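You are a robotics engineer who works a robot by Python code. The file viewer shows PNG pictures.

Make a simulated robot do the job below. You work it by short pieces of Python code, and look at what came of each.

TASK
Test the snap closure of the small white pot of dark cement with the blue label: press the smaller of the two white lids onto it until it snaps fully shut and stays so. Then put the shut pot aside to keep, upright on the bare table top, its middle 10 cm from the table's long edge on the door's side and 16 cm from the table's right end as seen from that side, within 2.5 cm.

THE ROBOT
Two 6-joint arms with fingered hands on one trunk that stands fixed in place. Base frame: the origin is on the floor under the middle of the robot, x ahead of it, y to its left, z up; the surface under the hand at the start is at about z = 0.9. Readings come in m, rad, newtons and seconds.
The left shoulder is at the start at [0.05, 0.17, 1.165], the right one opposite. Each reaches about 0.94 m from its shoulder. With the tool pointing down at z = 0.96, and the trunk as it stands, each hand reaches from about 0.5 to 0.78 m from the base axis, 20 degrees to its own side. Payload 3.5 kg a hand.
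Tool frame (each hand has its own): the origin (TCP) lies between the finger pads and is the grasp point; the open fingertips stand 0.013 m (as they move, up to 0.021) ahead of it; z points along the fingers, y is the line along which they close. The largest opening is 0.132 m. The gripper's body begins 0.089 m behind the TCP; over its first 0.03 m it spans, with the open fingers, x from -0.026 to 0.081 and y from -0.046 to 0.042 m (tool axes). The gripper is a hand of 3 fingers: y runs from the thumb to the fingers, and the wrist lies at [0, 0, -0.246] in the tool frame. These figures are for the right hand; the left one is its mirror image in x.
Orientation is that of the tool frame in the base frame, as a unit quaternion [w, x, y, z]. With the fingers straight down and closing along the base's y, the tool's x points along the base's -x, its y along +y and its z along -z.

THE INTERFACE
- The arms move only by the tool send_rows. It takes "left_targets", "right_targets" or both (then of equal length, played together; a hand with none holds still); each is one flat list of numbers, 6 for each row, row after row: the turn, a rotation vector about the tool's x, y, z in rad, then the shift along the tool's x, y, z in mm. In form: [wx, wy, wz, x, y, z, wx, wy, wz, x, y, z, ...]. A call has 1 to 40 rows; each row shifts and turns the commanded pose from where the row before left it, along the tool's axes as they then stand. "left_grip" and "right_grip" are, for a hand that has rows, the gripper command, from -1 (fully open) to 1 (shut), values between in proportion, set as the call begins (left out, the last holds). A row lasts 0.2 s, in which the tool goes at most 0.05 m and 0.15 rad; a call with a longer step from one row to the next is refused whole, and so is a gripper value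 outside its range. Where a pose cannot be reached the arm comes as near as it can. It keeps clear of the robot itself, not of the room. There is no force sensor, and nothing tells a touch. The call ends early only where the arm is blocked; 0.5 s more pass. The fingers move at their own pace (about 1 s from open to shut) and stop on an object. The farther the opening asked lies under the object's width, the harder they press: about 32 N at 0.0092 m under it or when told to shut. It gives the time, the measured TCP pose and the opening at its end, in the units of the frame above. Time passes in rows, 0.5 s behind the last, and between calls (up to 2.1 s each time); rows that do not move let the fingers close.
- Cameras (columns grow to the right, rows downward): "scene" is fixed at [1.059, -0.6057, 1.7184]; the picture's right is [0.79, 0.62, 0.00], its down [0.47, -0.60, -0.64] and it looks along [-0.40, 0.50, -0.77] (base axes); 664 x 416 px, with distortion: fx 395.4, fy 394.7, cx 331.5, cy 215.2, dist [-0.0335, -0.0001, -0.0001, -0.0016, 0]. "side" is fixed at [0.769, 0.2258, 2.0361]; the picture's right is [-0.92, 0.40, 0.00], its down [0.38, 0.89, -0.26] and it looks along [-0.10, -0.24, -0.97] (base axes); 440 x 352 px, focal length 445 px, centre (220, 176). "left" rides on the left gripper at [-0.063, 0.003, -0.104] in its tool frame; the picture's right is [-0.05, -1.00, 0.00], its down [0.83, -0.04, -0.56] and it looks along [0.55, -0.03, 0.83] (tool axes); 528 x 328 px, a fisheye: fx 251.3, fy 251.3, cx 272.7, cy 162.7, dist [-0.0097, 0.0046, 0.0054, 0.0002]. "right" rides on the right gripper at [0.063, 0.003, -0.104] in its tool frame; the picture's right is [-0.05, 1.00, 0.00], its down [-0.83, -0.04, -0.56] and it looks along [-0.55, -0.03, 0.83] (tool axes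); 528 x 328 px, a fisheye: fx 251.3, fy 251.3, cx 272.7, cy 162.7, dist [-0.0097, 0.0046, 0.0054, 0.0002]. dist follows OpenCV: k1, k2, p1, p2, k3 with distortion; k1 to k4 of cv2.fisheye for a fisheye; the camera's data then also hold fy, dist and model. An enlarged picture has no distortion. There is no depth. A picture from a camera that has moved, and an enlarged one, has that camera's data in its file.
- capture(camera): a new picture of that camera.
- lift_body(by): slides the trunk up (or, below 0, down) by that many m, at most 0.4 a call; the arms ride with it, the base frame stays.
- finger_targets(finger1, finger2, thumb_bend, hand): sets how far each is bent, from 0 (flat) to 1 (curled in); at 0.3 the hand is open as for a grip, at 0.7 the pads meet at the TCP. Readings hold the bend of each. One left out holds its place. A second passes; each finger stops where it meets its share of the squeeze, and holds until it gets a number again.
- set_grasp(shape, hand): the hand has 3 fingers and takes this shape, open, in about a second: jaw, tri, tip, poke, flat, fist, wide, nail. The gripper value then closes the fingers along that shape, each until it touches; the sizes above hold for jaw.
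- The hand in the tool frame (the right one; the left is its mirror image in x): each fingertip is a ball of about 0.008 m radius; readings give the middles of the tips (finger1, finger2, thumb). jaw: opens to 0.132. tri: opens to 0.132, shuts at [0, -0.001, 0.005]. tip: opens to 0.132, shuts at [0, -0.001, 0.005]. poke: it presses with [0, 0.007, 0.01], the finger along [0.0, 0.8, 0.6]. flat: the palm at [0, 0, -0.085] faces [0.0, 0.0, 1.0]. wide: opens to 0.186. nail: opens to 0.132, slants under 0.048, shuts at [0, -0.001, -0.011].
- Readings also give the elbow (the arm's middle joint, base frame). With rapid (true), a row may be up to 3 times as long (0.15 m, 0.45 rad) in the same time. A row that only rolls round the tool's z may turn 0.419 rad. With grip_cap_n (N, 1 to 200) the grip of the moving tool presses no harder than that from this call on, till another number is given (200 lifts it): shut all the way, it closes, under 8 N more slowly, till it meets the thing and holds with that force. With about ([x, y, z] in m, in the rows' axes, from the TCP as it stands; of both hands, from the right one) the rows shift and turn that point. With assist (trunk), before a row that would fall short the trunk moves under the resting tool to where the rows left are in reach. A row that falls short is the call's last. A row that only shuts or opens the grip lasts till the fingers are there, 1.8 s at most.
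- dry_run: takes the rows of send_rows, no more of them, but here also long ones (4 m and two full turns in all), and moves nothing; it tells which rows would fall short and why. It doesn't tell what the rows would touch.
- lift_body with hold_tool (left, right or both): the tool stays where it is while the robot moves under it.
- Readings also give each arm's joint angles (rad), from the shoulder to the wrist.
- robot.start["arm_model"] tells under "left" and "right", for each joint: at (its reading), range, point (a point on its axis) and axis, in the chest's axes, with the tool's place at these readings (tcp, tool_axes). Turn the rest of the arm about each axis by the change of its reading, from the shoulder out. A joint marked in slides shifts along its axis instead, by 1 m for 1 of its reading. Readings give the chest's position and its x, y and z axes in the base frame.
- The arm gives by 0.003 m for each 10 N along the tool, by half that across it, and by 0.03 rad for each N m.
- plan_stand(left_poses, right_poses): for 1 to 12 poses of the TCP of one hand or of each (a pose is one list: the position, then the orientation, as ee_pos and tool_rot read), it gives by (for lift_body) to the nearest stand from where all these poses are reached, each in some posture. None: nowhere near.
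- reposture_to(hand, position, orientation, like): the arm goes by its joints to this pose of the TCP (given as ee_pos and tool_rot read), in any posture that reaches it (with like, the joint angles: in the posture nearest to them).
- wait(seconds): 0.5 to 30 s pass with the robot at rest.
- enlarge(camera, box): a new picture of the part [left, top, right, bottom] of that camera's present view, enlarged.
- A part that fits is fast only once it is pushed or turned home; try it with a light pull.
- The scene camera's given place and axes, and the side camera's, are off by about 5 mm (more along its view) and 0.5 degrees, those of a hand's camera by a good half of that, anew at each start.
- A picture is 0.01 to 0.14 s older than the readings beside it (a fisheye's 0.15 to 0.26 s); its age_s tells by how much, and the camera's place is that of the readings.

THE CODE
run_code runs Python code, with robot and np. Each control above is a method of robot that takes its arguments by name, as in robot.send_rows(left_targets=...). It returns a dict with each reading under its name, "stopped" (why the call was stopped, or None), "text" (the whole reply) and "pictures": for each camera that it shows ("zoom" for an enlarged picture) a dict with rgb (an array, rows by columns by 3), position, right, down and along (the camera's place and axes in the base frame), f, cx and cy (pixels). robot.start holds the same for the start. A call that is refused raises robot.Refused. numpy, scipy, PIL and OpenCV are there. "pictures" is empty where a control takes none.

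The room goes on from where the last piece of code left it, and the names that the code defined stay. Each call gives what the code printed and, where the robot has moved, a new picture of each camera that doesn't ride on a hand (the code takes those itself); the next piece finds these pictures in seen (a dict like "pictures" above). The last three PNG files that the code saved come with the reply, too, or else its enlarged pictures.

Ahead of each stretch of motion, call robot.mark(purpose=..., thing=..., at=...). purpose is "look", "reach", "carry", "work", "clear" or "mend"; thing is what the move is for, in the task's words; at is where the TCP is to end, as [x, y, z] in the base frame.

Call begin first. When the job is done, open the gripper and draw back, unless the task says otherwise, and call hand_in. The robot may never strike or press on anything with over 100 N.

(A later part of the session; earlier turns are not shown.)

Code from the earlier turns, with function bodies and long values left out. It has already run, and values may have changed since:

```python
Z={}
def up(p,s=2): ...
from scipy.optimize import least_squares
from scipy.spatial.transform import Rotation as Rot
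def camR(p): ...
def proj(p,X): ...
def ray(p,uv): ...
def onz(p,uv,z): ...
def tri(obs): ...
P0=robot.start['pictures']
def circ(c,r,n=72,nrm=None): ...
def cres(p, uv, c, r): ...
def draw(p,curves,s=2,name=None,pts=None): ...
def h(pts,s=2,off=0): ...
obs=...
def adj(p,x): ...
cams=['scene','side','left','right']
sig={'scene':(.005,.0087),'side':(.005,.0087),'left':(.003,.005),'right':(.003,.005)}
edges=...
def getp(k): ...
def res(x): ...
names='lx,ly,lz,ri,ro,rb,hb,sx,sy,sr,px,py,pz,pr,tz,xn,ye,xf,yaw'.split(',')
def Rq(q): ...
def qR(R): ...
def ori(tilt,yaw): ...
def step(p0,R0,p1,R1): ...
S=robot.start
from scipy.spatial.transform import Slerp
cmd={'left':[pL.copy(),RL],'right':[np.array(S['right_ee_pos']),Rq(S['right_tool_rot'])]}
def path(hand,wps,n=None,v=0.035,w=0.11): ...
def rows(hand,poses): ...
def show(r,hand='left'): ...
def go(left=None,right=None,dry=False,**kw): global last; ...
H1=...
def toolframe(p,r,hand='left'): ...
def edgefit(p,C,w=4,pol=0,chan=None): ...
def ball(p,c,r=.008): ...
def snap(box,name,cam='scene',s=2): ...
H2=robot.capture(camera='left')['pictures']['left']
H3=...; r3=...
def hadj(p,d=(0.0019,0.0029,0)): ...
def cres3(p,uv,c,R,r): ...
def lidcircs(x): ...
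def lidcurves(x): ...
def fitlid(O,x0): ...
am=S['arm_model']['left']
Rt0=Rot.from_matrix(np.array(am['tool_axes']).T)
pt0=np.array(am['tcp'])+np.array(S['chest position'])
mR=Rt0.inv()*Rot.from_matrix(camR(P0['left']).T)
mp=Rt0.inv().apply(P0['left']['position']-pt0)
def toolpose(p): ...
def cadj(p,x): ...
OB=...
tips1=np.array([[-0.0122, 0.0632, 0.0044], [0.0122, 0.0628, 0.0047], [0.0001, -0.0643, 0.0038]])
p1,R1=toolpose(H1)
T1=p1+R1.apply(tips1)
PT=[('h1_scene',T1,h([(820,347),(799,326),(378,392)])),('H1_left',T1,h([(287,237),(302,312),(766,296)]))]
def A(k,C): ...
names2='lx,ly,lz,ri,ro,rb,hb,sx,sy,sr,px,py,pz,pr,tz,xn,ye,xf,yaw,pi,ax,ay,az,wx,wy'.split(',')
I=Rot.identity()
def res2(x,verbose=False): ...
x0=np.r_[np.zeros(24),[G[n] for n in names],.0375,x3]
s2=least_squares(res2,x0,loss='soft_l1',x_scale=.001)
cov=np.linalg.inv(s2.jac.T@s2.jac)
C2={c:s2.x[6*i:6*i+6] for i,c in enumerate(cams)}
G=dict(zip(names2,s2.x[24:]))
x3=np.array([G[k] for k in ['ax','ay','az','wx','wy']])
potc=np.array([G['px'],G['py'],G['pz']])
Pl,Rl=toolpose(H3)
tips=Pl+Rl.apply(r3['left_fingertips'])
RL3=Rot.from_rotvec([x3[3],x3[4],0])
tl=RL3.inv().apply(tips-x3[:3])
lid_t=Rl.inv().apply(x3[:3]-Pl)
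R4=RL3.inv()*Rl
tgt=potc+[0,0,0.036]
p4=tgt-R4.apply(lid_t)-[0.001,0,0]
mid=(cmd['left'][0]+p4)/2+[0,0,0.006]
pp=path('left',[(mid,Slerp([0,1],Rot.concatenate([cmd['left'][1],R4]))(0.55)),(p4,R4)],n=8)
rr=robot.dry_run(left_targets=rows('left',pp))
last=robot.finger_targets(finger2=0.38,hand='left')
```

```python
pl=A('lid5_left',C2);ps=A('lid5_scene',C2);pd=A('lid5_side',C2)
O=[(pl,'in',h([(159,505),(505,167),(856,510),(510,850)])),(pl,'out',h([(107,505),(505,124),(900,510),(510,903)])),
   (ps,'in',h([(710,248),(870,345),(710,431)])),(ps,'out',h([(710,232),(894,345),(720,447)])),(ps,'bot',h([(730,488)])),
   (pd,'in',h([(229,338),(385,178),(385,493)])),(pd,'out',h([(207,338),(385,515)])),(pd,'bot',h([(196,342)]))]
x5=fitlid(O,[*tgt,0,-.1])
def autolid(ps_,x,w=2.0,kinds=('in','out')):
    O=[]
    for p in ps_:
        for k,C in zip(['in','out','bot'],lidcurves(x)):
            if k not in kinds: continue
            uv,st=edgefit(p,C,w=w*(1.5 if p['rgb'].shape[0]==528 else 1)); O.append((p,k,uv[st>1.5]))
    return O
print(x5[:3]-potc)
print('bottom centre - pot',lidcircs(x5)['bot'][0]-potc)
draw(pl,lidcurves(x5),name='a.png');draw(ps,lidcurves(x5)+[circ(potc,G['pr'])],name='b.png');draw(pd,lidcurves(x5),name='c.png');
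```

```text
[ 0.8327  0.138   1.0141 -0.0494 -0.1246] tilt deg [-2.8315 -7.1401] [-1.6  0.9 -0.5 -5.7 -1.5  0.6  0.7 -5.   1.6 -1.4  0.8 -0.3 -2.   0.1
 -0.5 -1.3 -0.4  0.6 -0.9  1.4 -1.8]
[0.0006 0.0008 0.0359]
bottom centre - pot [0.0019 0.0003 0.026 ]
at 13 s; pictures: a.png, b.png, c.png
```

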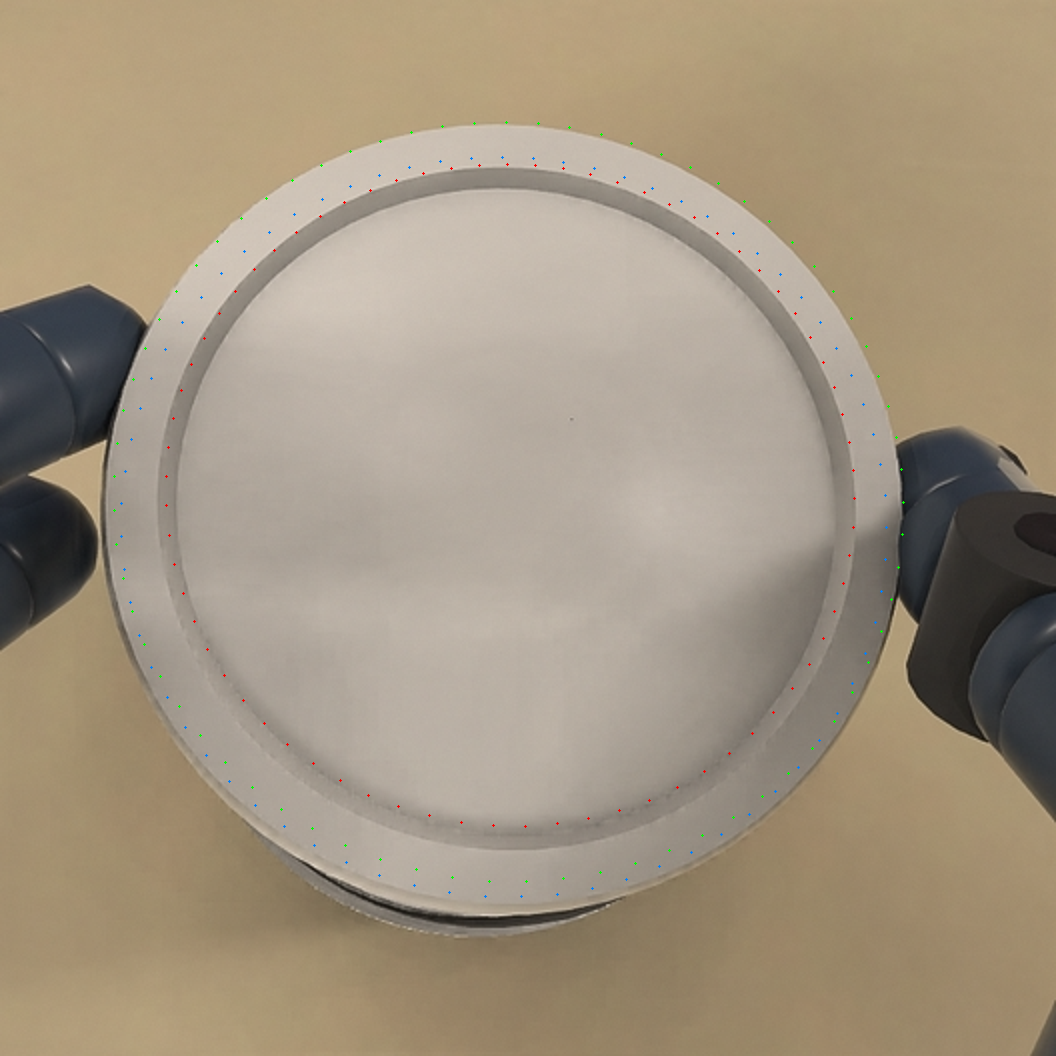

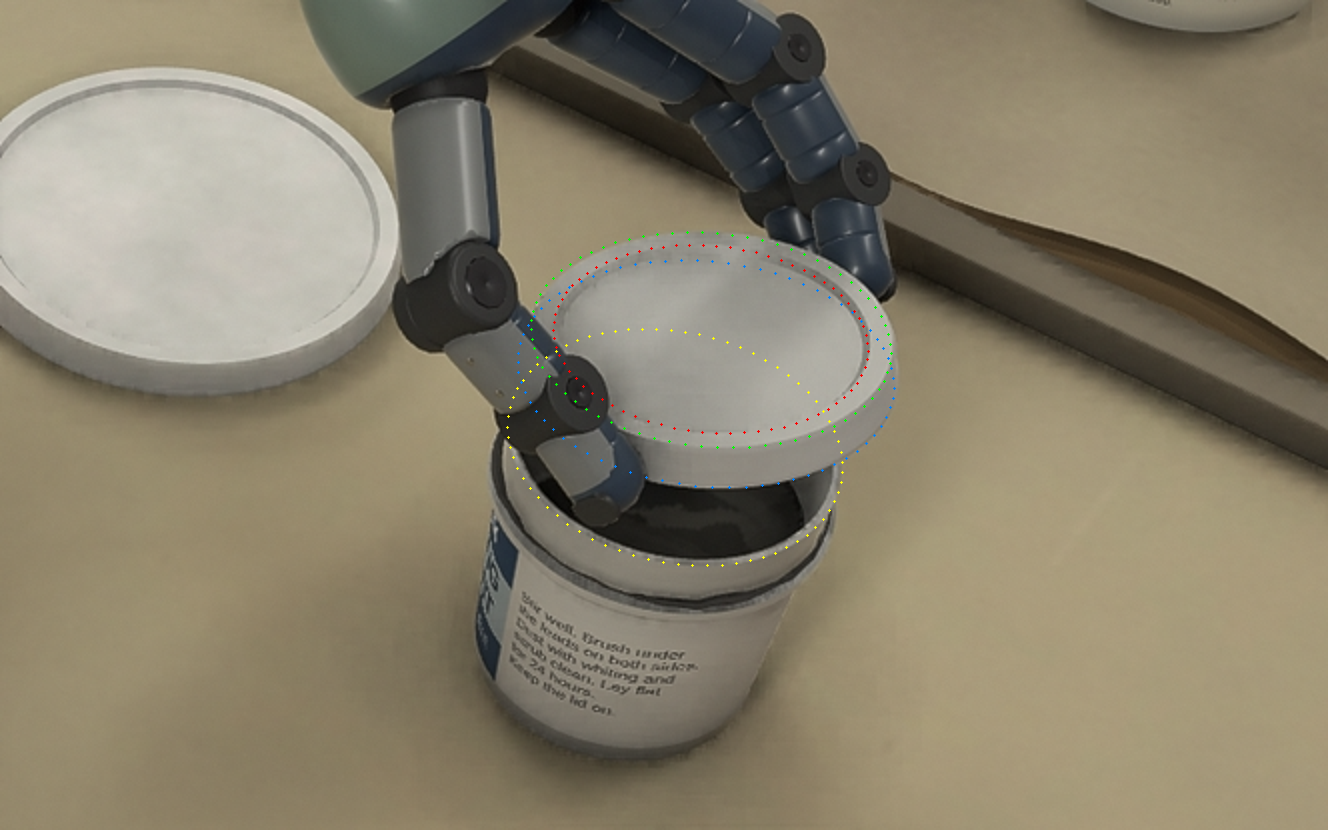

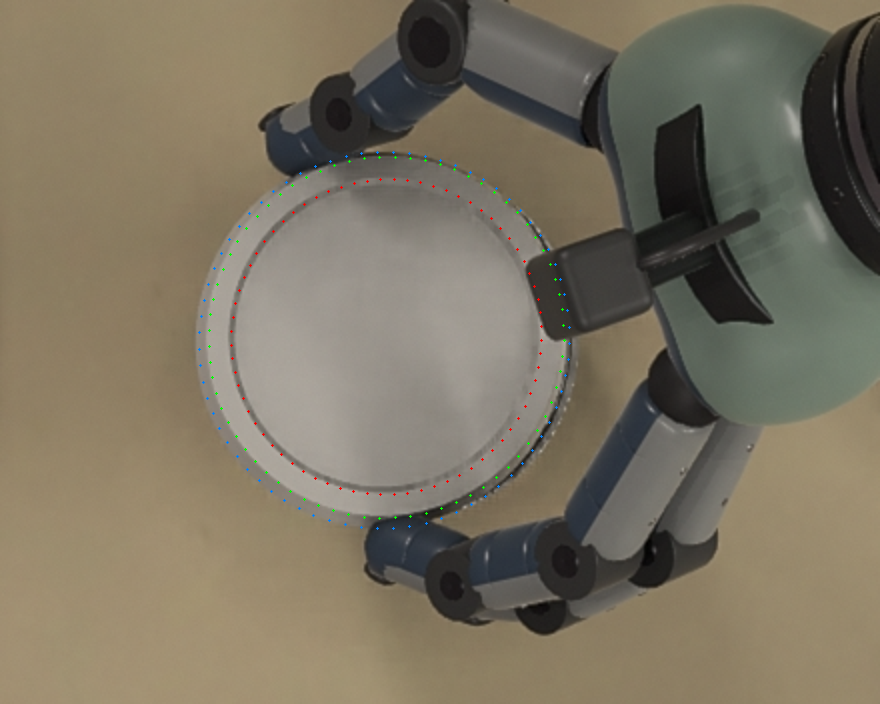

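```python
r=robot.capture(camera='left');H5=r['pictures']['left'];print(r['text'])
Z['lid5_left']=snap([170,55,380,255],'b.png','left')
Z['lid5_scene']=snap([385,145,485,220],'a.png')
Z['lid5_side']=snap([140,235,230,307],'c.png','side')
```

```text
taken
at 13 s; pictures: b.png, a.png, c.png
```

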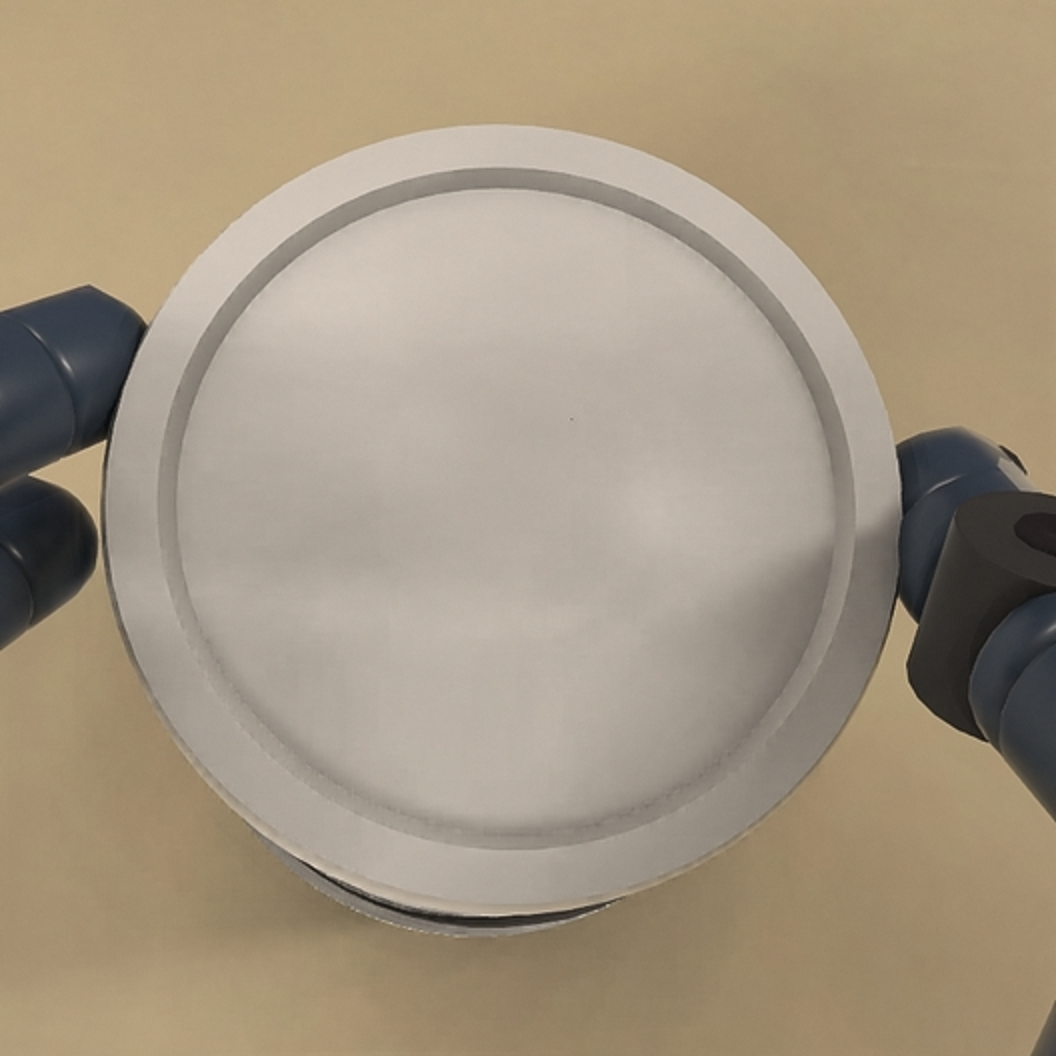

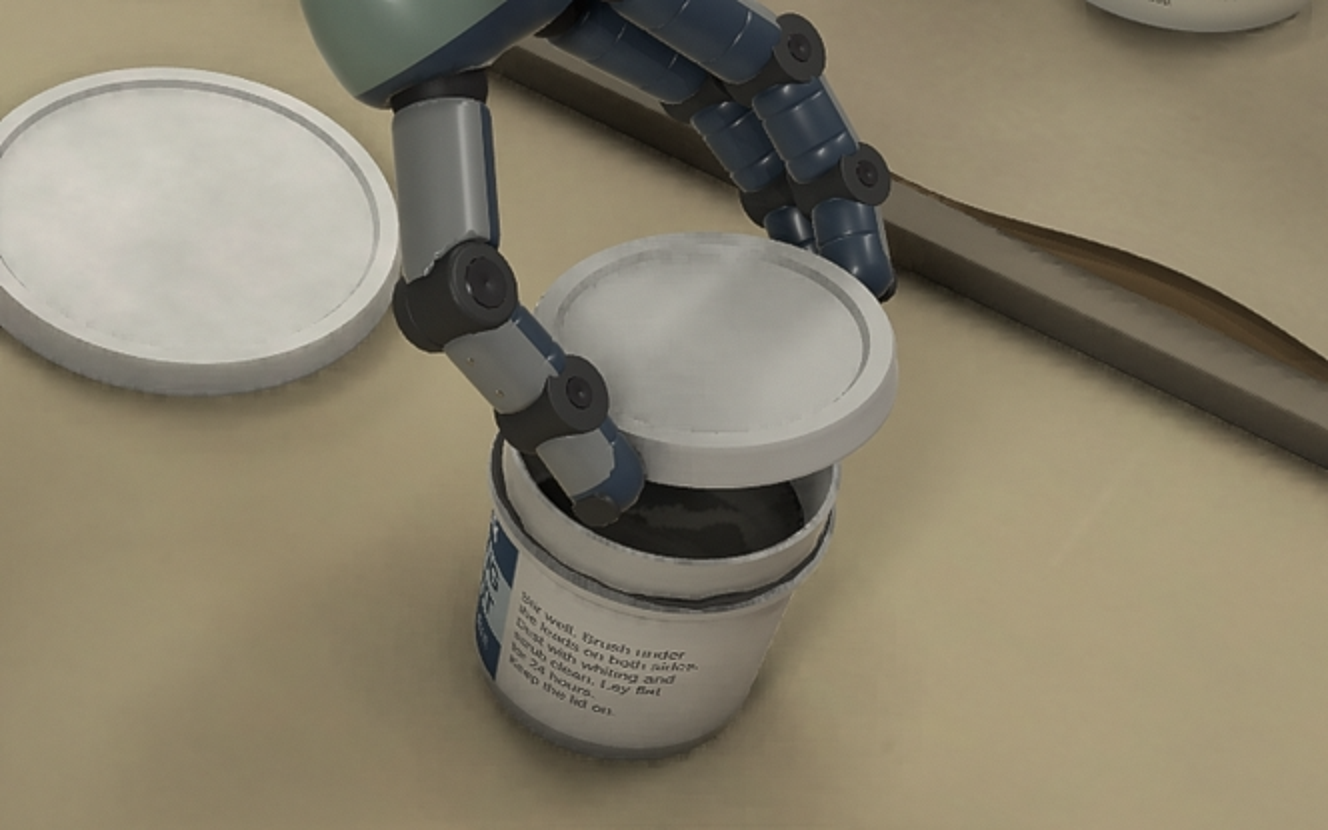

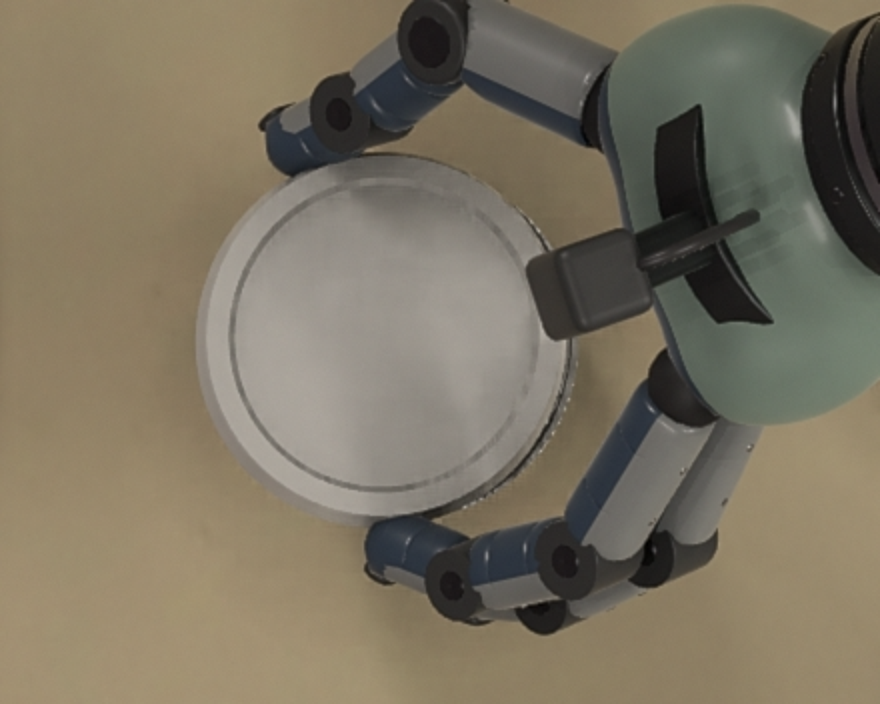

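```python
OB2=OB+[('lid5_left','L5in',h([(159,505),(505,167),(856,510),(510,850)])),('lid5_left','L5out',h([(107,505),(505,124),(900,510),(510,900)])),
 ('lid5_scene','L5in',h([(710,248),(870,345),(710,431),(575,285)])),('lid5_scene','L5out',h([(710,232),(894,345),(720,447)])),('lid5_scene','L5bot',h([(730,488),(899,372)])),
 ('lid5_side','L5in',h([(229,338),(385,178),(385,493)])),('lid5_side','L5out',h([(207,338),(385,515)])),('lid5_side','L5bot',h([(196,342)])),
 ('lid4_left','L4in',h([(160,500),(500,187),(864,520),(520,838)])),('lid4_left','L4out',h([(106,500),(500,150),(908,520),(520,896)])),('lid4_left','L4bot',h([(520,926)])),
 ('lid4_scene','L4in',h([(695,229),(868,360),(735,448),(575,265)])),('lid4_scene','L4out',h([(695,214),(891,360),(740,464)])),('lid4_scene','L4bot',h([(740,501)])),
 ('lid4_side','L4in',h([(225,335),(380,175),(380,492)])),('lid4_side','L4out',h([(203,335),(380,514)]))]
hp=['lid_left','lid1_left','lid3_left','lid4_left']
grp={'lid_left':0,'left':0,'lid1_left':1,'H1_left':1,'lid3_left':2,'pot3_left':2,'lid4_left':3,'lid5_left':3}
def unpack(x):
    C={c:x[6*i:6*i+6] for i,c in enumerate(cams)}; g=dict(zip(names2,x[24:49])); return C,g,x[49:54],x[54:59],x[59:83].reshape(4,6)
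def res3(x,verbose=False):
    C,g,l4,l5,N=unpack(x)
    def AA(k): 
        c=k.split('_')[-1]; return cadj(getp(k),C[c]+(N[grp[k]] if c=='left' else 0))
    cs={'spool':(np.array([g['sx'],g['sy'],g['tz']+.001]),I,g['sr']),'pot_out':(np.array([g['px'],g['py'],g['pz']-.0004]),I,g['pr']),'pot_in':(np.array([g['px'],g['py'],g['pz']]),I,g['pi'])}
    for nm,l in [('L0',[g['lx'],g['ly'],g['lz'],0,0]),('L3',[g[k] for k in ['ax','ay','az','wx','wy']]),('L4',l4),('L5',l5)]:
        c=np.array(l[:3]);R=Rot.from_rotvec([l[3],l[4],0])
        cs[nm+'in']=(c,R,g['ri']);cs[nm+'out']=(c,R,g['ro']);cs[nm+'bot']=(c-R.apply([0,0,g['hb']]),R,g['rb'])
    r=[]
    for k,n,uv in OB2:
        e=cres3(AA(k),uv,*cs[n]); r+=list(e/.0003)
        if verbose and n[:2] in('L4','L5','po'): print(k,n,np.round(e*1000,1))
    for k,X,uv in PT:
        p=AA(k); e=np.cross(X-p['position'],ray(p,uv)); r+=list(e.ravel()/.0007)
    for n,L in edges.items():
        for k,uv in L:
            X=onz(AA(k),uv,g['tz']); a=X[:,0]+g['yaw']*X[:,1]; b=X[:,1]-g['yaw']*(X[:,0]-.5)
            r+=list({'near':a-g['xn'],'far':a-g['xf'],'end':b-g['ye']}[n]/(.0007 if k in Z else .003))
    for c in cams: r+=list(C[c][:3]/(np.array([1,1,2.5 if c in('scene','side') else 1])*sig[c][0]))+list(C[c][3:]/sig[c][1])
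    r+=list((N/np.array([.0007]*3+[.002]*3)).ravel())
    return np.array(r)
s3=least_squares(res3,np.r_[s2.x,tgt,0,0,x5,np.zeros(24)],loss='soft_l1',x_scale=.001)
C3,G3,x4,x5,N=unpack(s3.x);res3(s3.x,True)
print({k:round(float(v),4) for k,v in G3.items()});print(s3.x[:24].reshape(4,6));print(N)
pc=np.array([G3['px'],G3['py'],G3['pz']]);print(x4[:3]-pc,np.degrees(x4[3:]),x5[:3]-pc,np.degrees(x5[3:]))
```

```text
pot_scene pot_out [-0.1  0.   0.1  0.2]
pot_side pot_out [-0.1 -0.  -0.1 -0.1]
pot3_left pot_out [-0.1  0.   0.3]
pot3_left pot_in [-0.3 -0.2 -0.1]
pot_scene pot_in [ 0.   0.4 -0.1  0. ]
pot_side pot_in [ 0.3  0.  -0.   0.1]
lid5_left L5in [ 0.  -0.  -0.2 -0.2]
lid5_left L5out [0.1 0.  0.2 0.2]
lid5_scene L5in [ 0.7 -0.1  0.3 -0.3]
lid5_scene L5out [-0.1 -0.3 -0.1]
lid5_scene L5bot [-0.3 -0.3]
lid5_side L5in [-0.   0.1  0. ]
lid5_side L5out [0.1 0.3]
lid5_side L5bot [0.1]
lid4_left L4in [-0.1 -0.1 -0.1 -0. ]
lid4_left L4out [-0.  -0.1  0.1  0. ]
lid4_left L4bot [-0.1]
lid4_scene L4in [ 0.1  0.1 -0.1 -1. ]
lid4_scene L4out [ 0.1  0.  -0. ]
lid4_scene L4bot [-0.]
lid4_side L4in [-0.1  0.1 -0.2]
lid4_side L4out [-0.1  0.1]
{'lx': 0.5485, 'ly': 0.0996, 'lz': 0.9532, 'ri': 0.0358, 'ro': 0.0409, 'rb': 0.0431, 'hb': 0.0101, 'sx': 0.5485, 'sy': 0.0996, 'sr': 0.0299, 'px': 0.8301, 'py': 0.1375, 'pz': 0.9778, 'pr': 0.0396, 'tz': 0.8995, 'xn': 0.472, 'ye': -0.3114, 'xf': 1.0893, 'yaw': -0.0016, 'pi': 0.0374, 'ax': 0.738, 'ay': 0.1387, 'az': 1.0286, 'wx': 0.087, 'wy': 0.5245}
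[[ 0.0048  0.0002 -0.0091 -0.0006 -0.0008 -0.0039]
 [ 0.0007 -0.0014 -0.0023 -0.0001  0.0003  0.0056]
 [ 0.0025  0.0032  0.0006  0.0015  0.0005 -0.0003]
 [ 0.0001 -0.0015  0.0016 -0.0022  0.001  -0.0018]]
[[-0.0001 -0.0005 -0.0001  0.0019  0.     -0.0008]
 [ 0.0001 -0.     -0.0003  0.0003 -0.0003  0.0001]
 [-0.0002  0.0014  0.0001 -0.0019  0.      0.0006]
 [ 0.0003 -0.0001  0.0004 -0.0001  0.0003 -0.    ]]
[ 0.0016 -0.0004  0.0375] [0.8638 0.4765] [0.0009 0.0004 0.0362] [-1.6361 -9.5748]
at 13 s; pictures: none, as the robot has not moved
```

```python
G.update(G3);potc=pc.copy();C2=C3
def movelid(x,target):
    Rc=Rot.from_rotvec([x[3],x[4],0]).inv(); p,R=cmd['left']
    return target+Rc.apply(p-x[:3]),Rc*R
p6,R6=movelid(x5,potc+[0,0,0.0135])
robot.mark(purpose='carry',thing='the smaller white lid, onto the pot of cement',at=[float(v) for v in p6-[0,0,0.008]])
go(left=path('left',[(p6,R6)],n=4)); r6=last
H6=robot.capture(camera='left')['pictures']['left']
Z['lid6_left']=snap([170,55,380,255],'b.png','left')
Z['lid6_scene']=snap([385,150,485,220],'a.png')
Z['lid6_side']=snap([140,235,230,307],'c.png','side')
x6=np.r_[potc+[0,0,0.0135],0,0]
draw(A('lid6_left',C2),lidcurves(x6),name='b.png');draw(A('lid6_scene',C2),lidcurves(x6),name='a.png');draw(A('lid6_side',C2),lidcurves(x6),name='c.png');
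```

```text
t 14.5 stopped None | pos [0.8319 0.1413 0.9846] err mm [1.2101 0.6042 2.7746] rot err [ 0.002  -0.0024 -0.0039] w 0.0804 
 tips [[-0.0121, 0.0418, 0.0054], [0.0126, 0.0585, 0.0051], [-0.0003, -0.0524, 0.004]] q [-0.021, 1.569, 0.0, 0.194, 0.073, -0.817, 1.517] chest [0.0003, 0.0004, 1.1639]
at 15 s; pictures: scene, side, b.png, a.png, c.png
```

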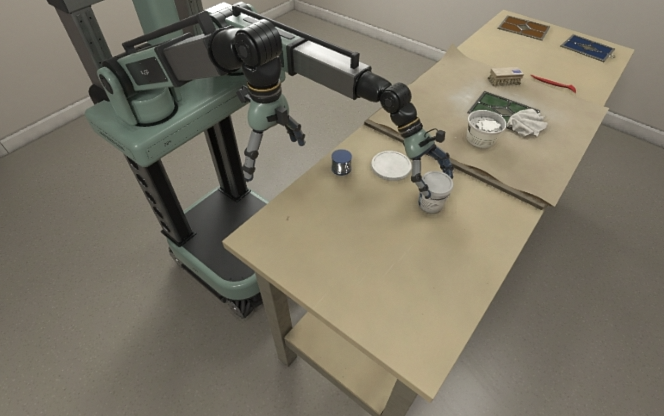

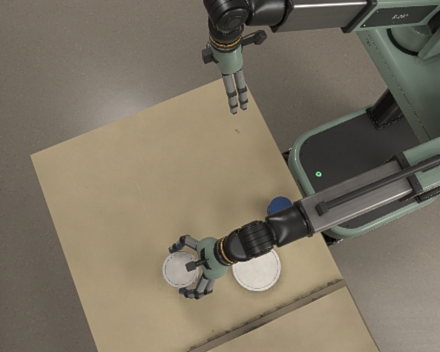

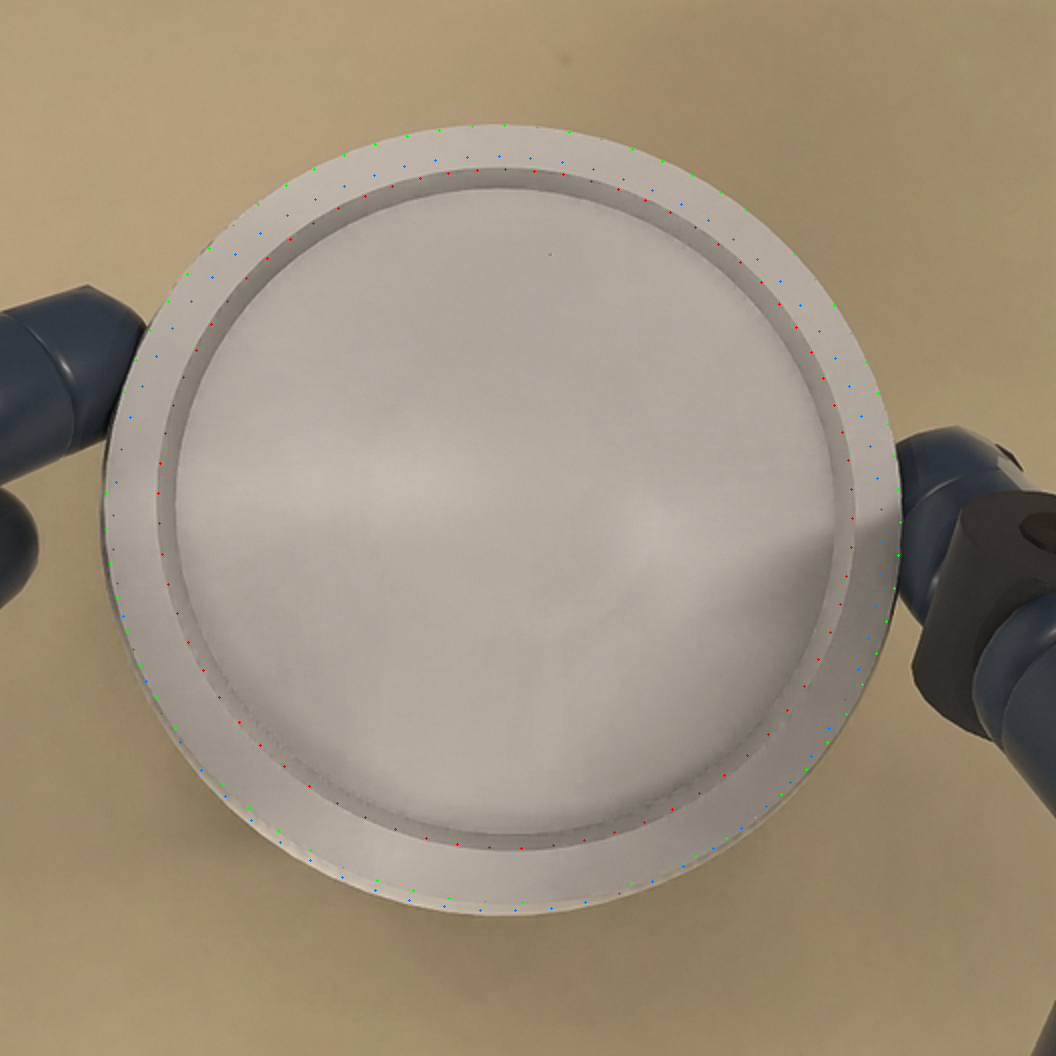

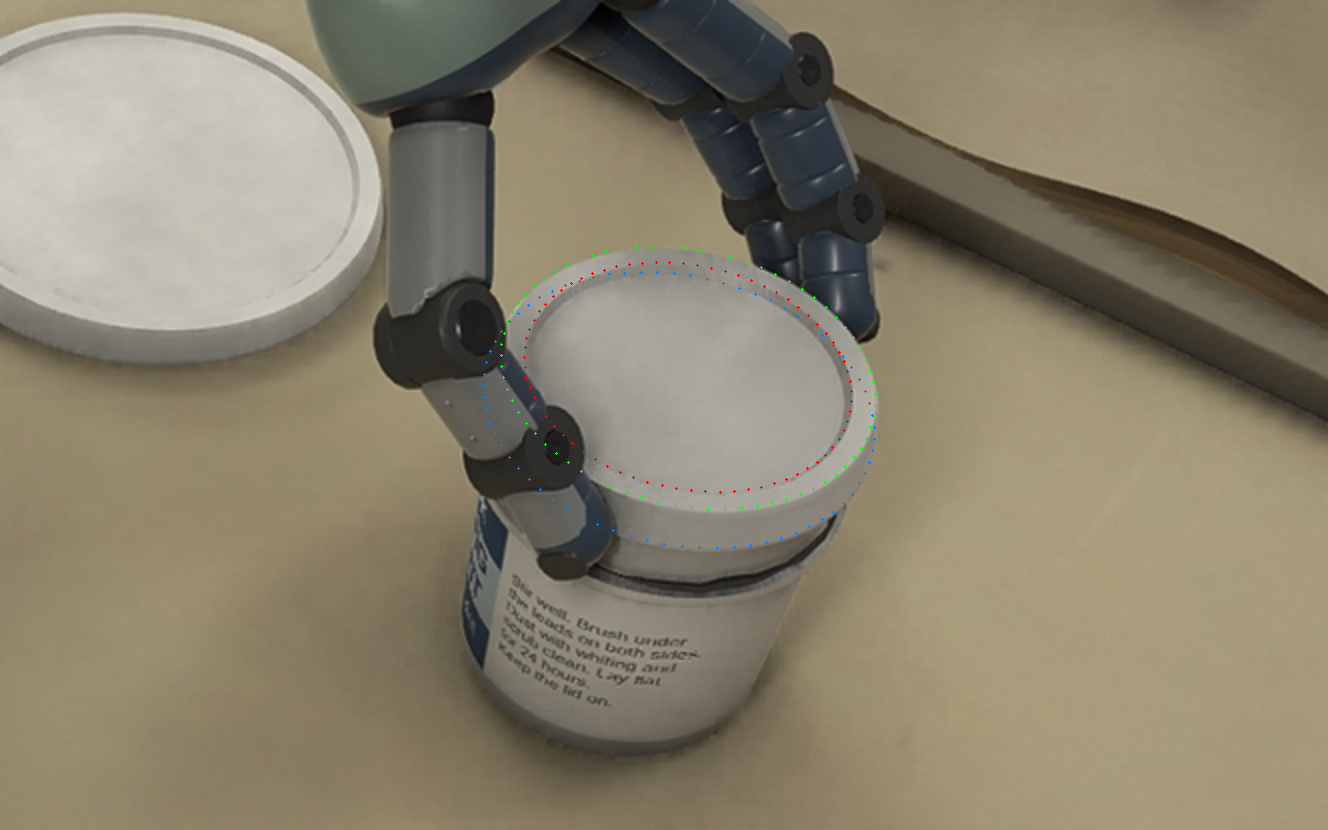

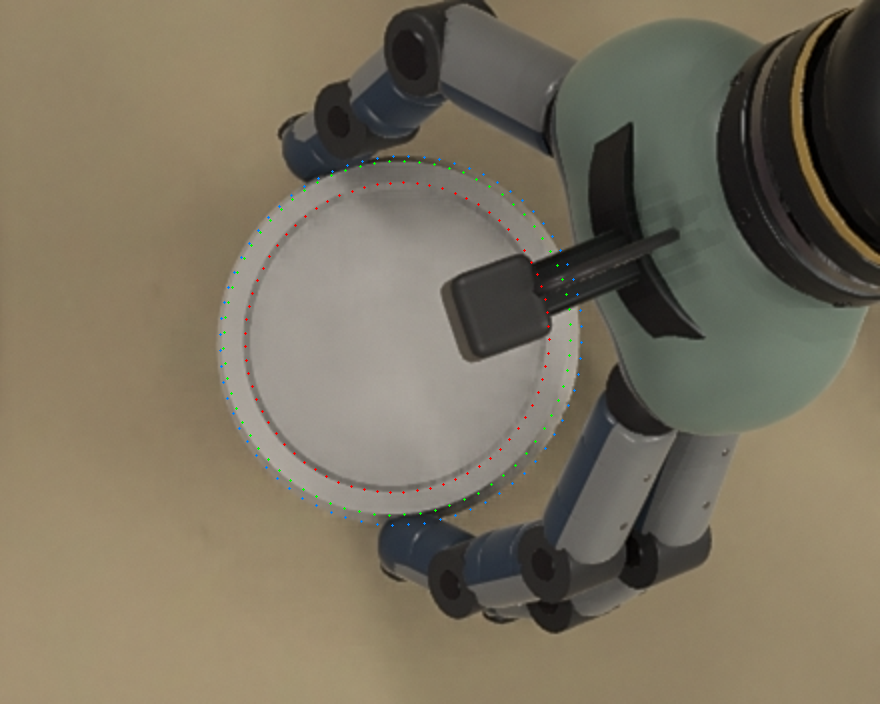

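```python
p7=p6+[-0.0003,0,-0.009]
go(left=path('left',[(p7,R6)],n=3)); r7=last
def look(tag,dz,box=[385,150,485,220]):
    Hh=robot.capture(camera='left')['pictures']['left']
    print('true-cmd',(toolpose(Hh)[0]-cmd['left'][0])*1000,(toolpose(Hh)[1]*cmd['left'][1].inv()).as_rotvec())
    Z[tag+'_left']=snap([170,55,380,255],'b.png','left')
    Z[tag+'_scene']=snap(box,'a.png')
    Z[tag+'_side']=snap([140,235,230,307],'c.png','side')
    x=np.r_[potc+[0,0,dz],0,0]
    draw(A(tag+'_left',C2),lidcurves(x),name='b.png');draw(A(tag+'_scene',C2),lidcurves(x),name='a.png');draw(A(tag+'_side',C2),lidcurves(x),name='c.png');
look('lid7',0.0045)
```

```text
t 15.5 stopped None | pos [0.8311 0.1407 0.9742] err mm [0.7101 0.0042 1.3746] rot err [ 0.0039  0.002  -0.0033] w 0.0804 
 tips [[-0.0121, 0.0418, 0.0054], [0.0126, 0.0585, 0.0051], [-0.0003, -0.0524, 0.004]] q [-0.021, 1.553, 0.0, 0.194, 0.073, -0.801, 1.515] chest [0.0003, 0.0004, 1.1639]
true-cmd [-0.4624  0.7964  1.8272] [ 0.0045 -0.0011 -0.0045]
at 16 s; pictures: scene, side, b.png, a.png, c.png
```

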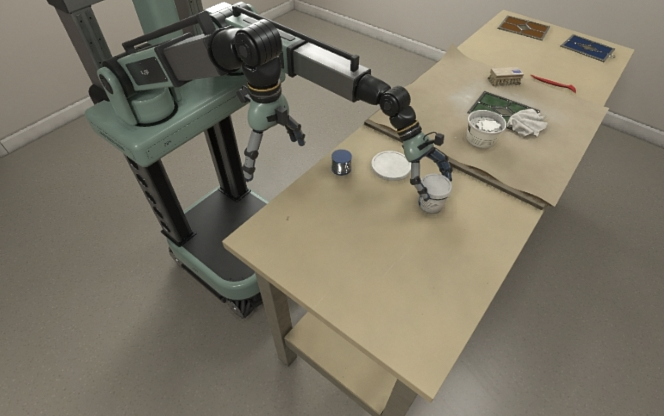

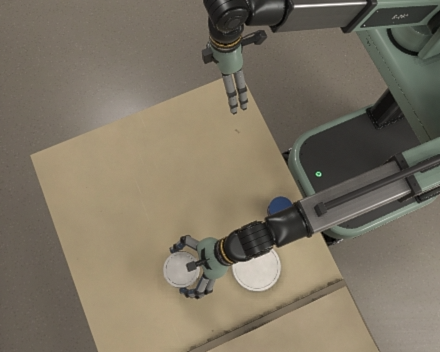

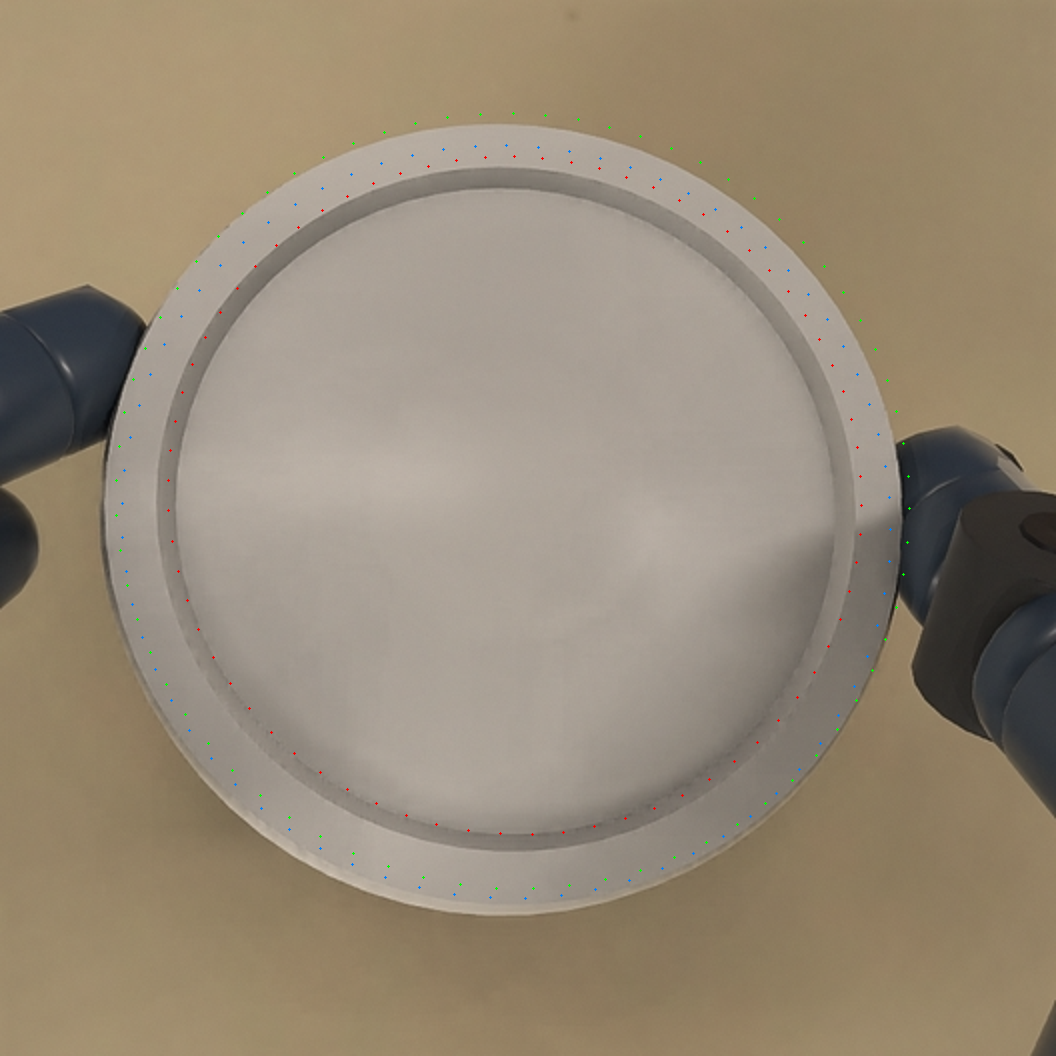

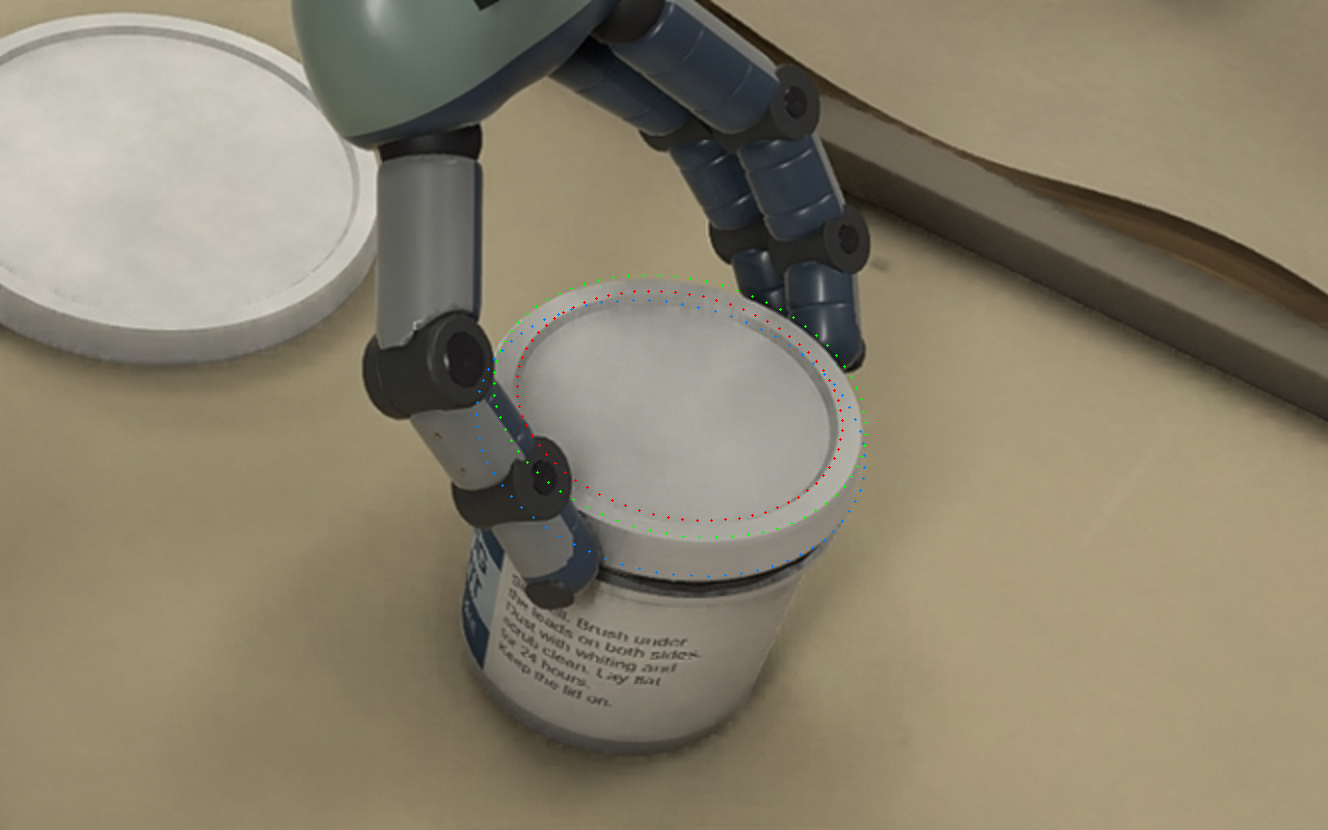

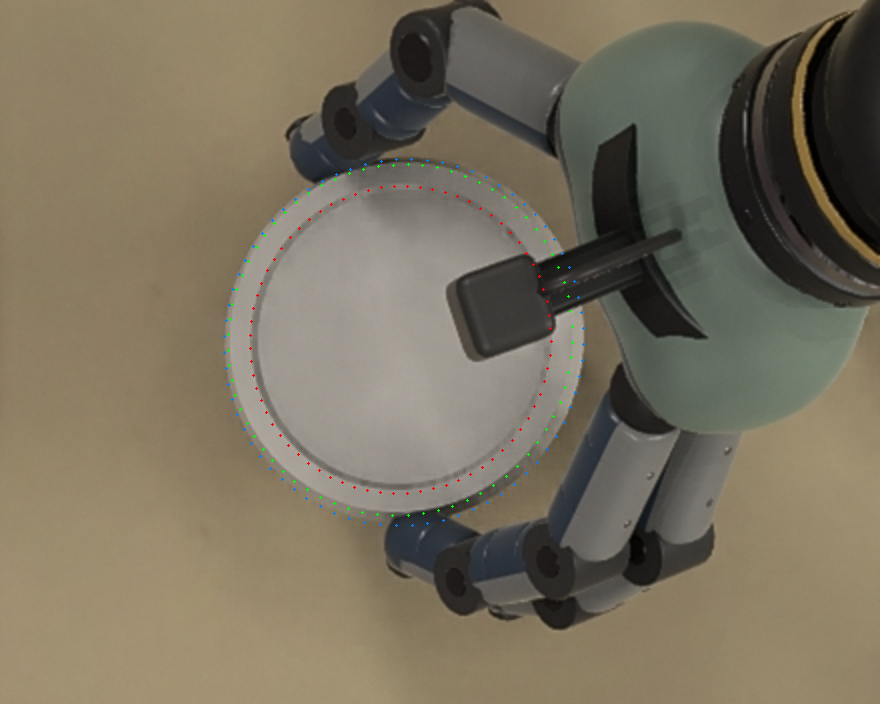

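```python
p8=p7+[0.0003,0,-0.002]
go(left=path('left',[(p8,R6)],n=2))
Rp=ori(22.5,-2.4)
lidtop=potc[2]+0.003
# pressing point: between rear fingertip and thumb
pt=np.array([0.008,0.003,0.005])
pc0=np.array([potc[0],potc[1],lidtop+0.008])-Rp.apply(pt)
print(pc0)
pup=pc0+[-0.001,0,0.026]
pp=[(p8,R6)]*2+path('left',[(p8+[0,0,0.018],Slerp([0,1],Rot.concatenate([R6,Rp]))(0.3)),(pup,Rp)],n=5)
rr=robot.dry_run(left_targets=rows('left',pp+[(pc0+[0.003,0,-0.02],Rp)]));print(rr['text'][:300])
if 'every row is in reach' in rr['text']:
    robot.mark(purpose='clear',thing='the smaller white lid, lying on the pot',at=[float(v) for v in pup])
    go(left=pp,left_grip=-0.7)
    look('lid8',0.003)
```

```text
t 16.0 stopped None | pos [0.8308 0.1406 0.9739] err mm [ 0.1101 -0.0958  3.0746] rot err [ 0.005  -0.0005 -0.0007] w 0.0804 
 tips [[-0.0121, 0.0418, 0.0054], [0.0126, 0.0585, 0.0051], [-0.0003, -0.0524, 0.004]] q [-0.021, 1.553, 0.0, 0.192, 0.073, -0.801, 1.515] chest [0.0002, 0.0004, 1.1639]
[0.8354 0.1342 0.9965]
every row is in reach
left fingertips at the last pose, as now bent (base frame): [[0.853, 0.176, 0.979], [0.832, 0.194, 0.97], [0.838, 0.082, 0.975]]
t 18.9 stopped None | pos [0.8338 0.1347 1.0243] err mm [-0.6157  0.4727  1.7836] rot err [0.0019 0.0002 0.0015] w 0.1126 
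 tips [[-0.012, 0.0641, 0.0045], [0.0117, 0.0648, 0.0055], [-0.0004, -0.0663, 0.0035]] q [-0.047, 1.698, 0.0, 0.276, -0.007, -1.306, 1.578] chest [0.0003, 0.0003, 1.1639]
true-cmd [-1.8326  0.6088  2.6108] [0.0036 0.001  0.0023]
at 19 s; pictures: scene, side, b.png, a.png, c.png
```

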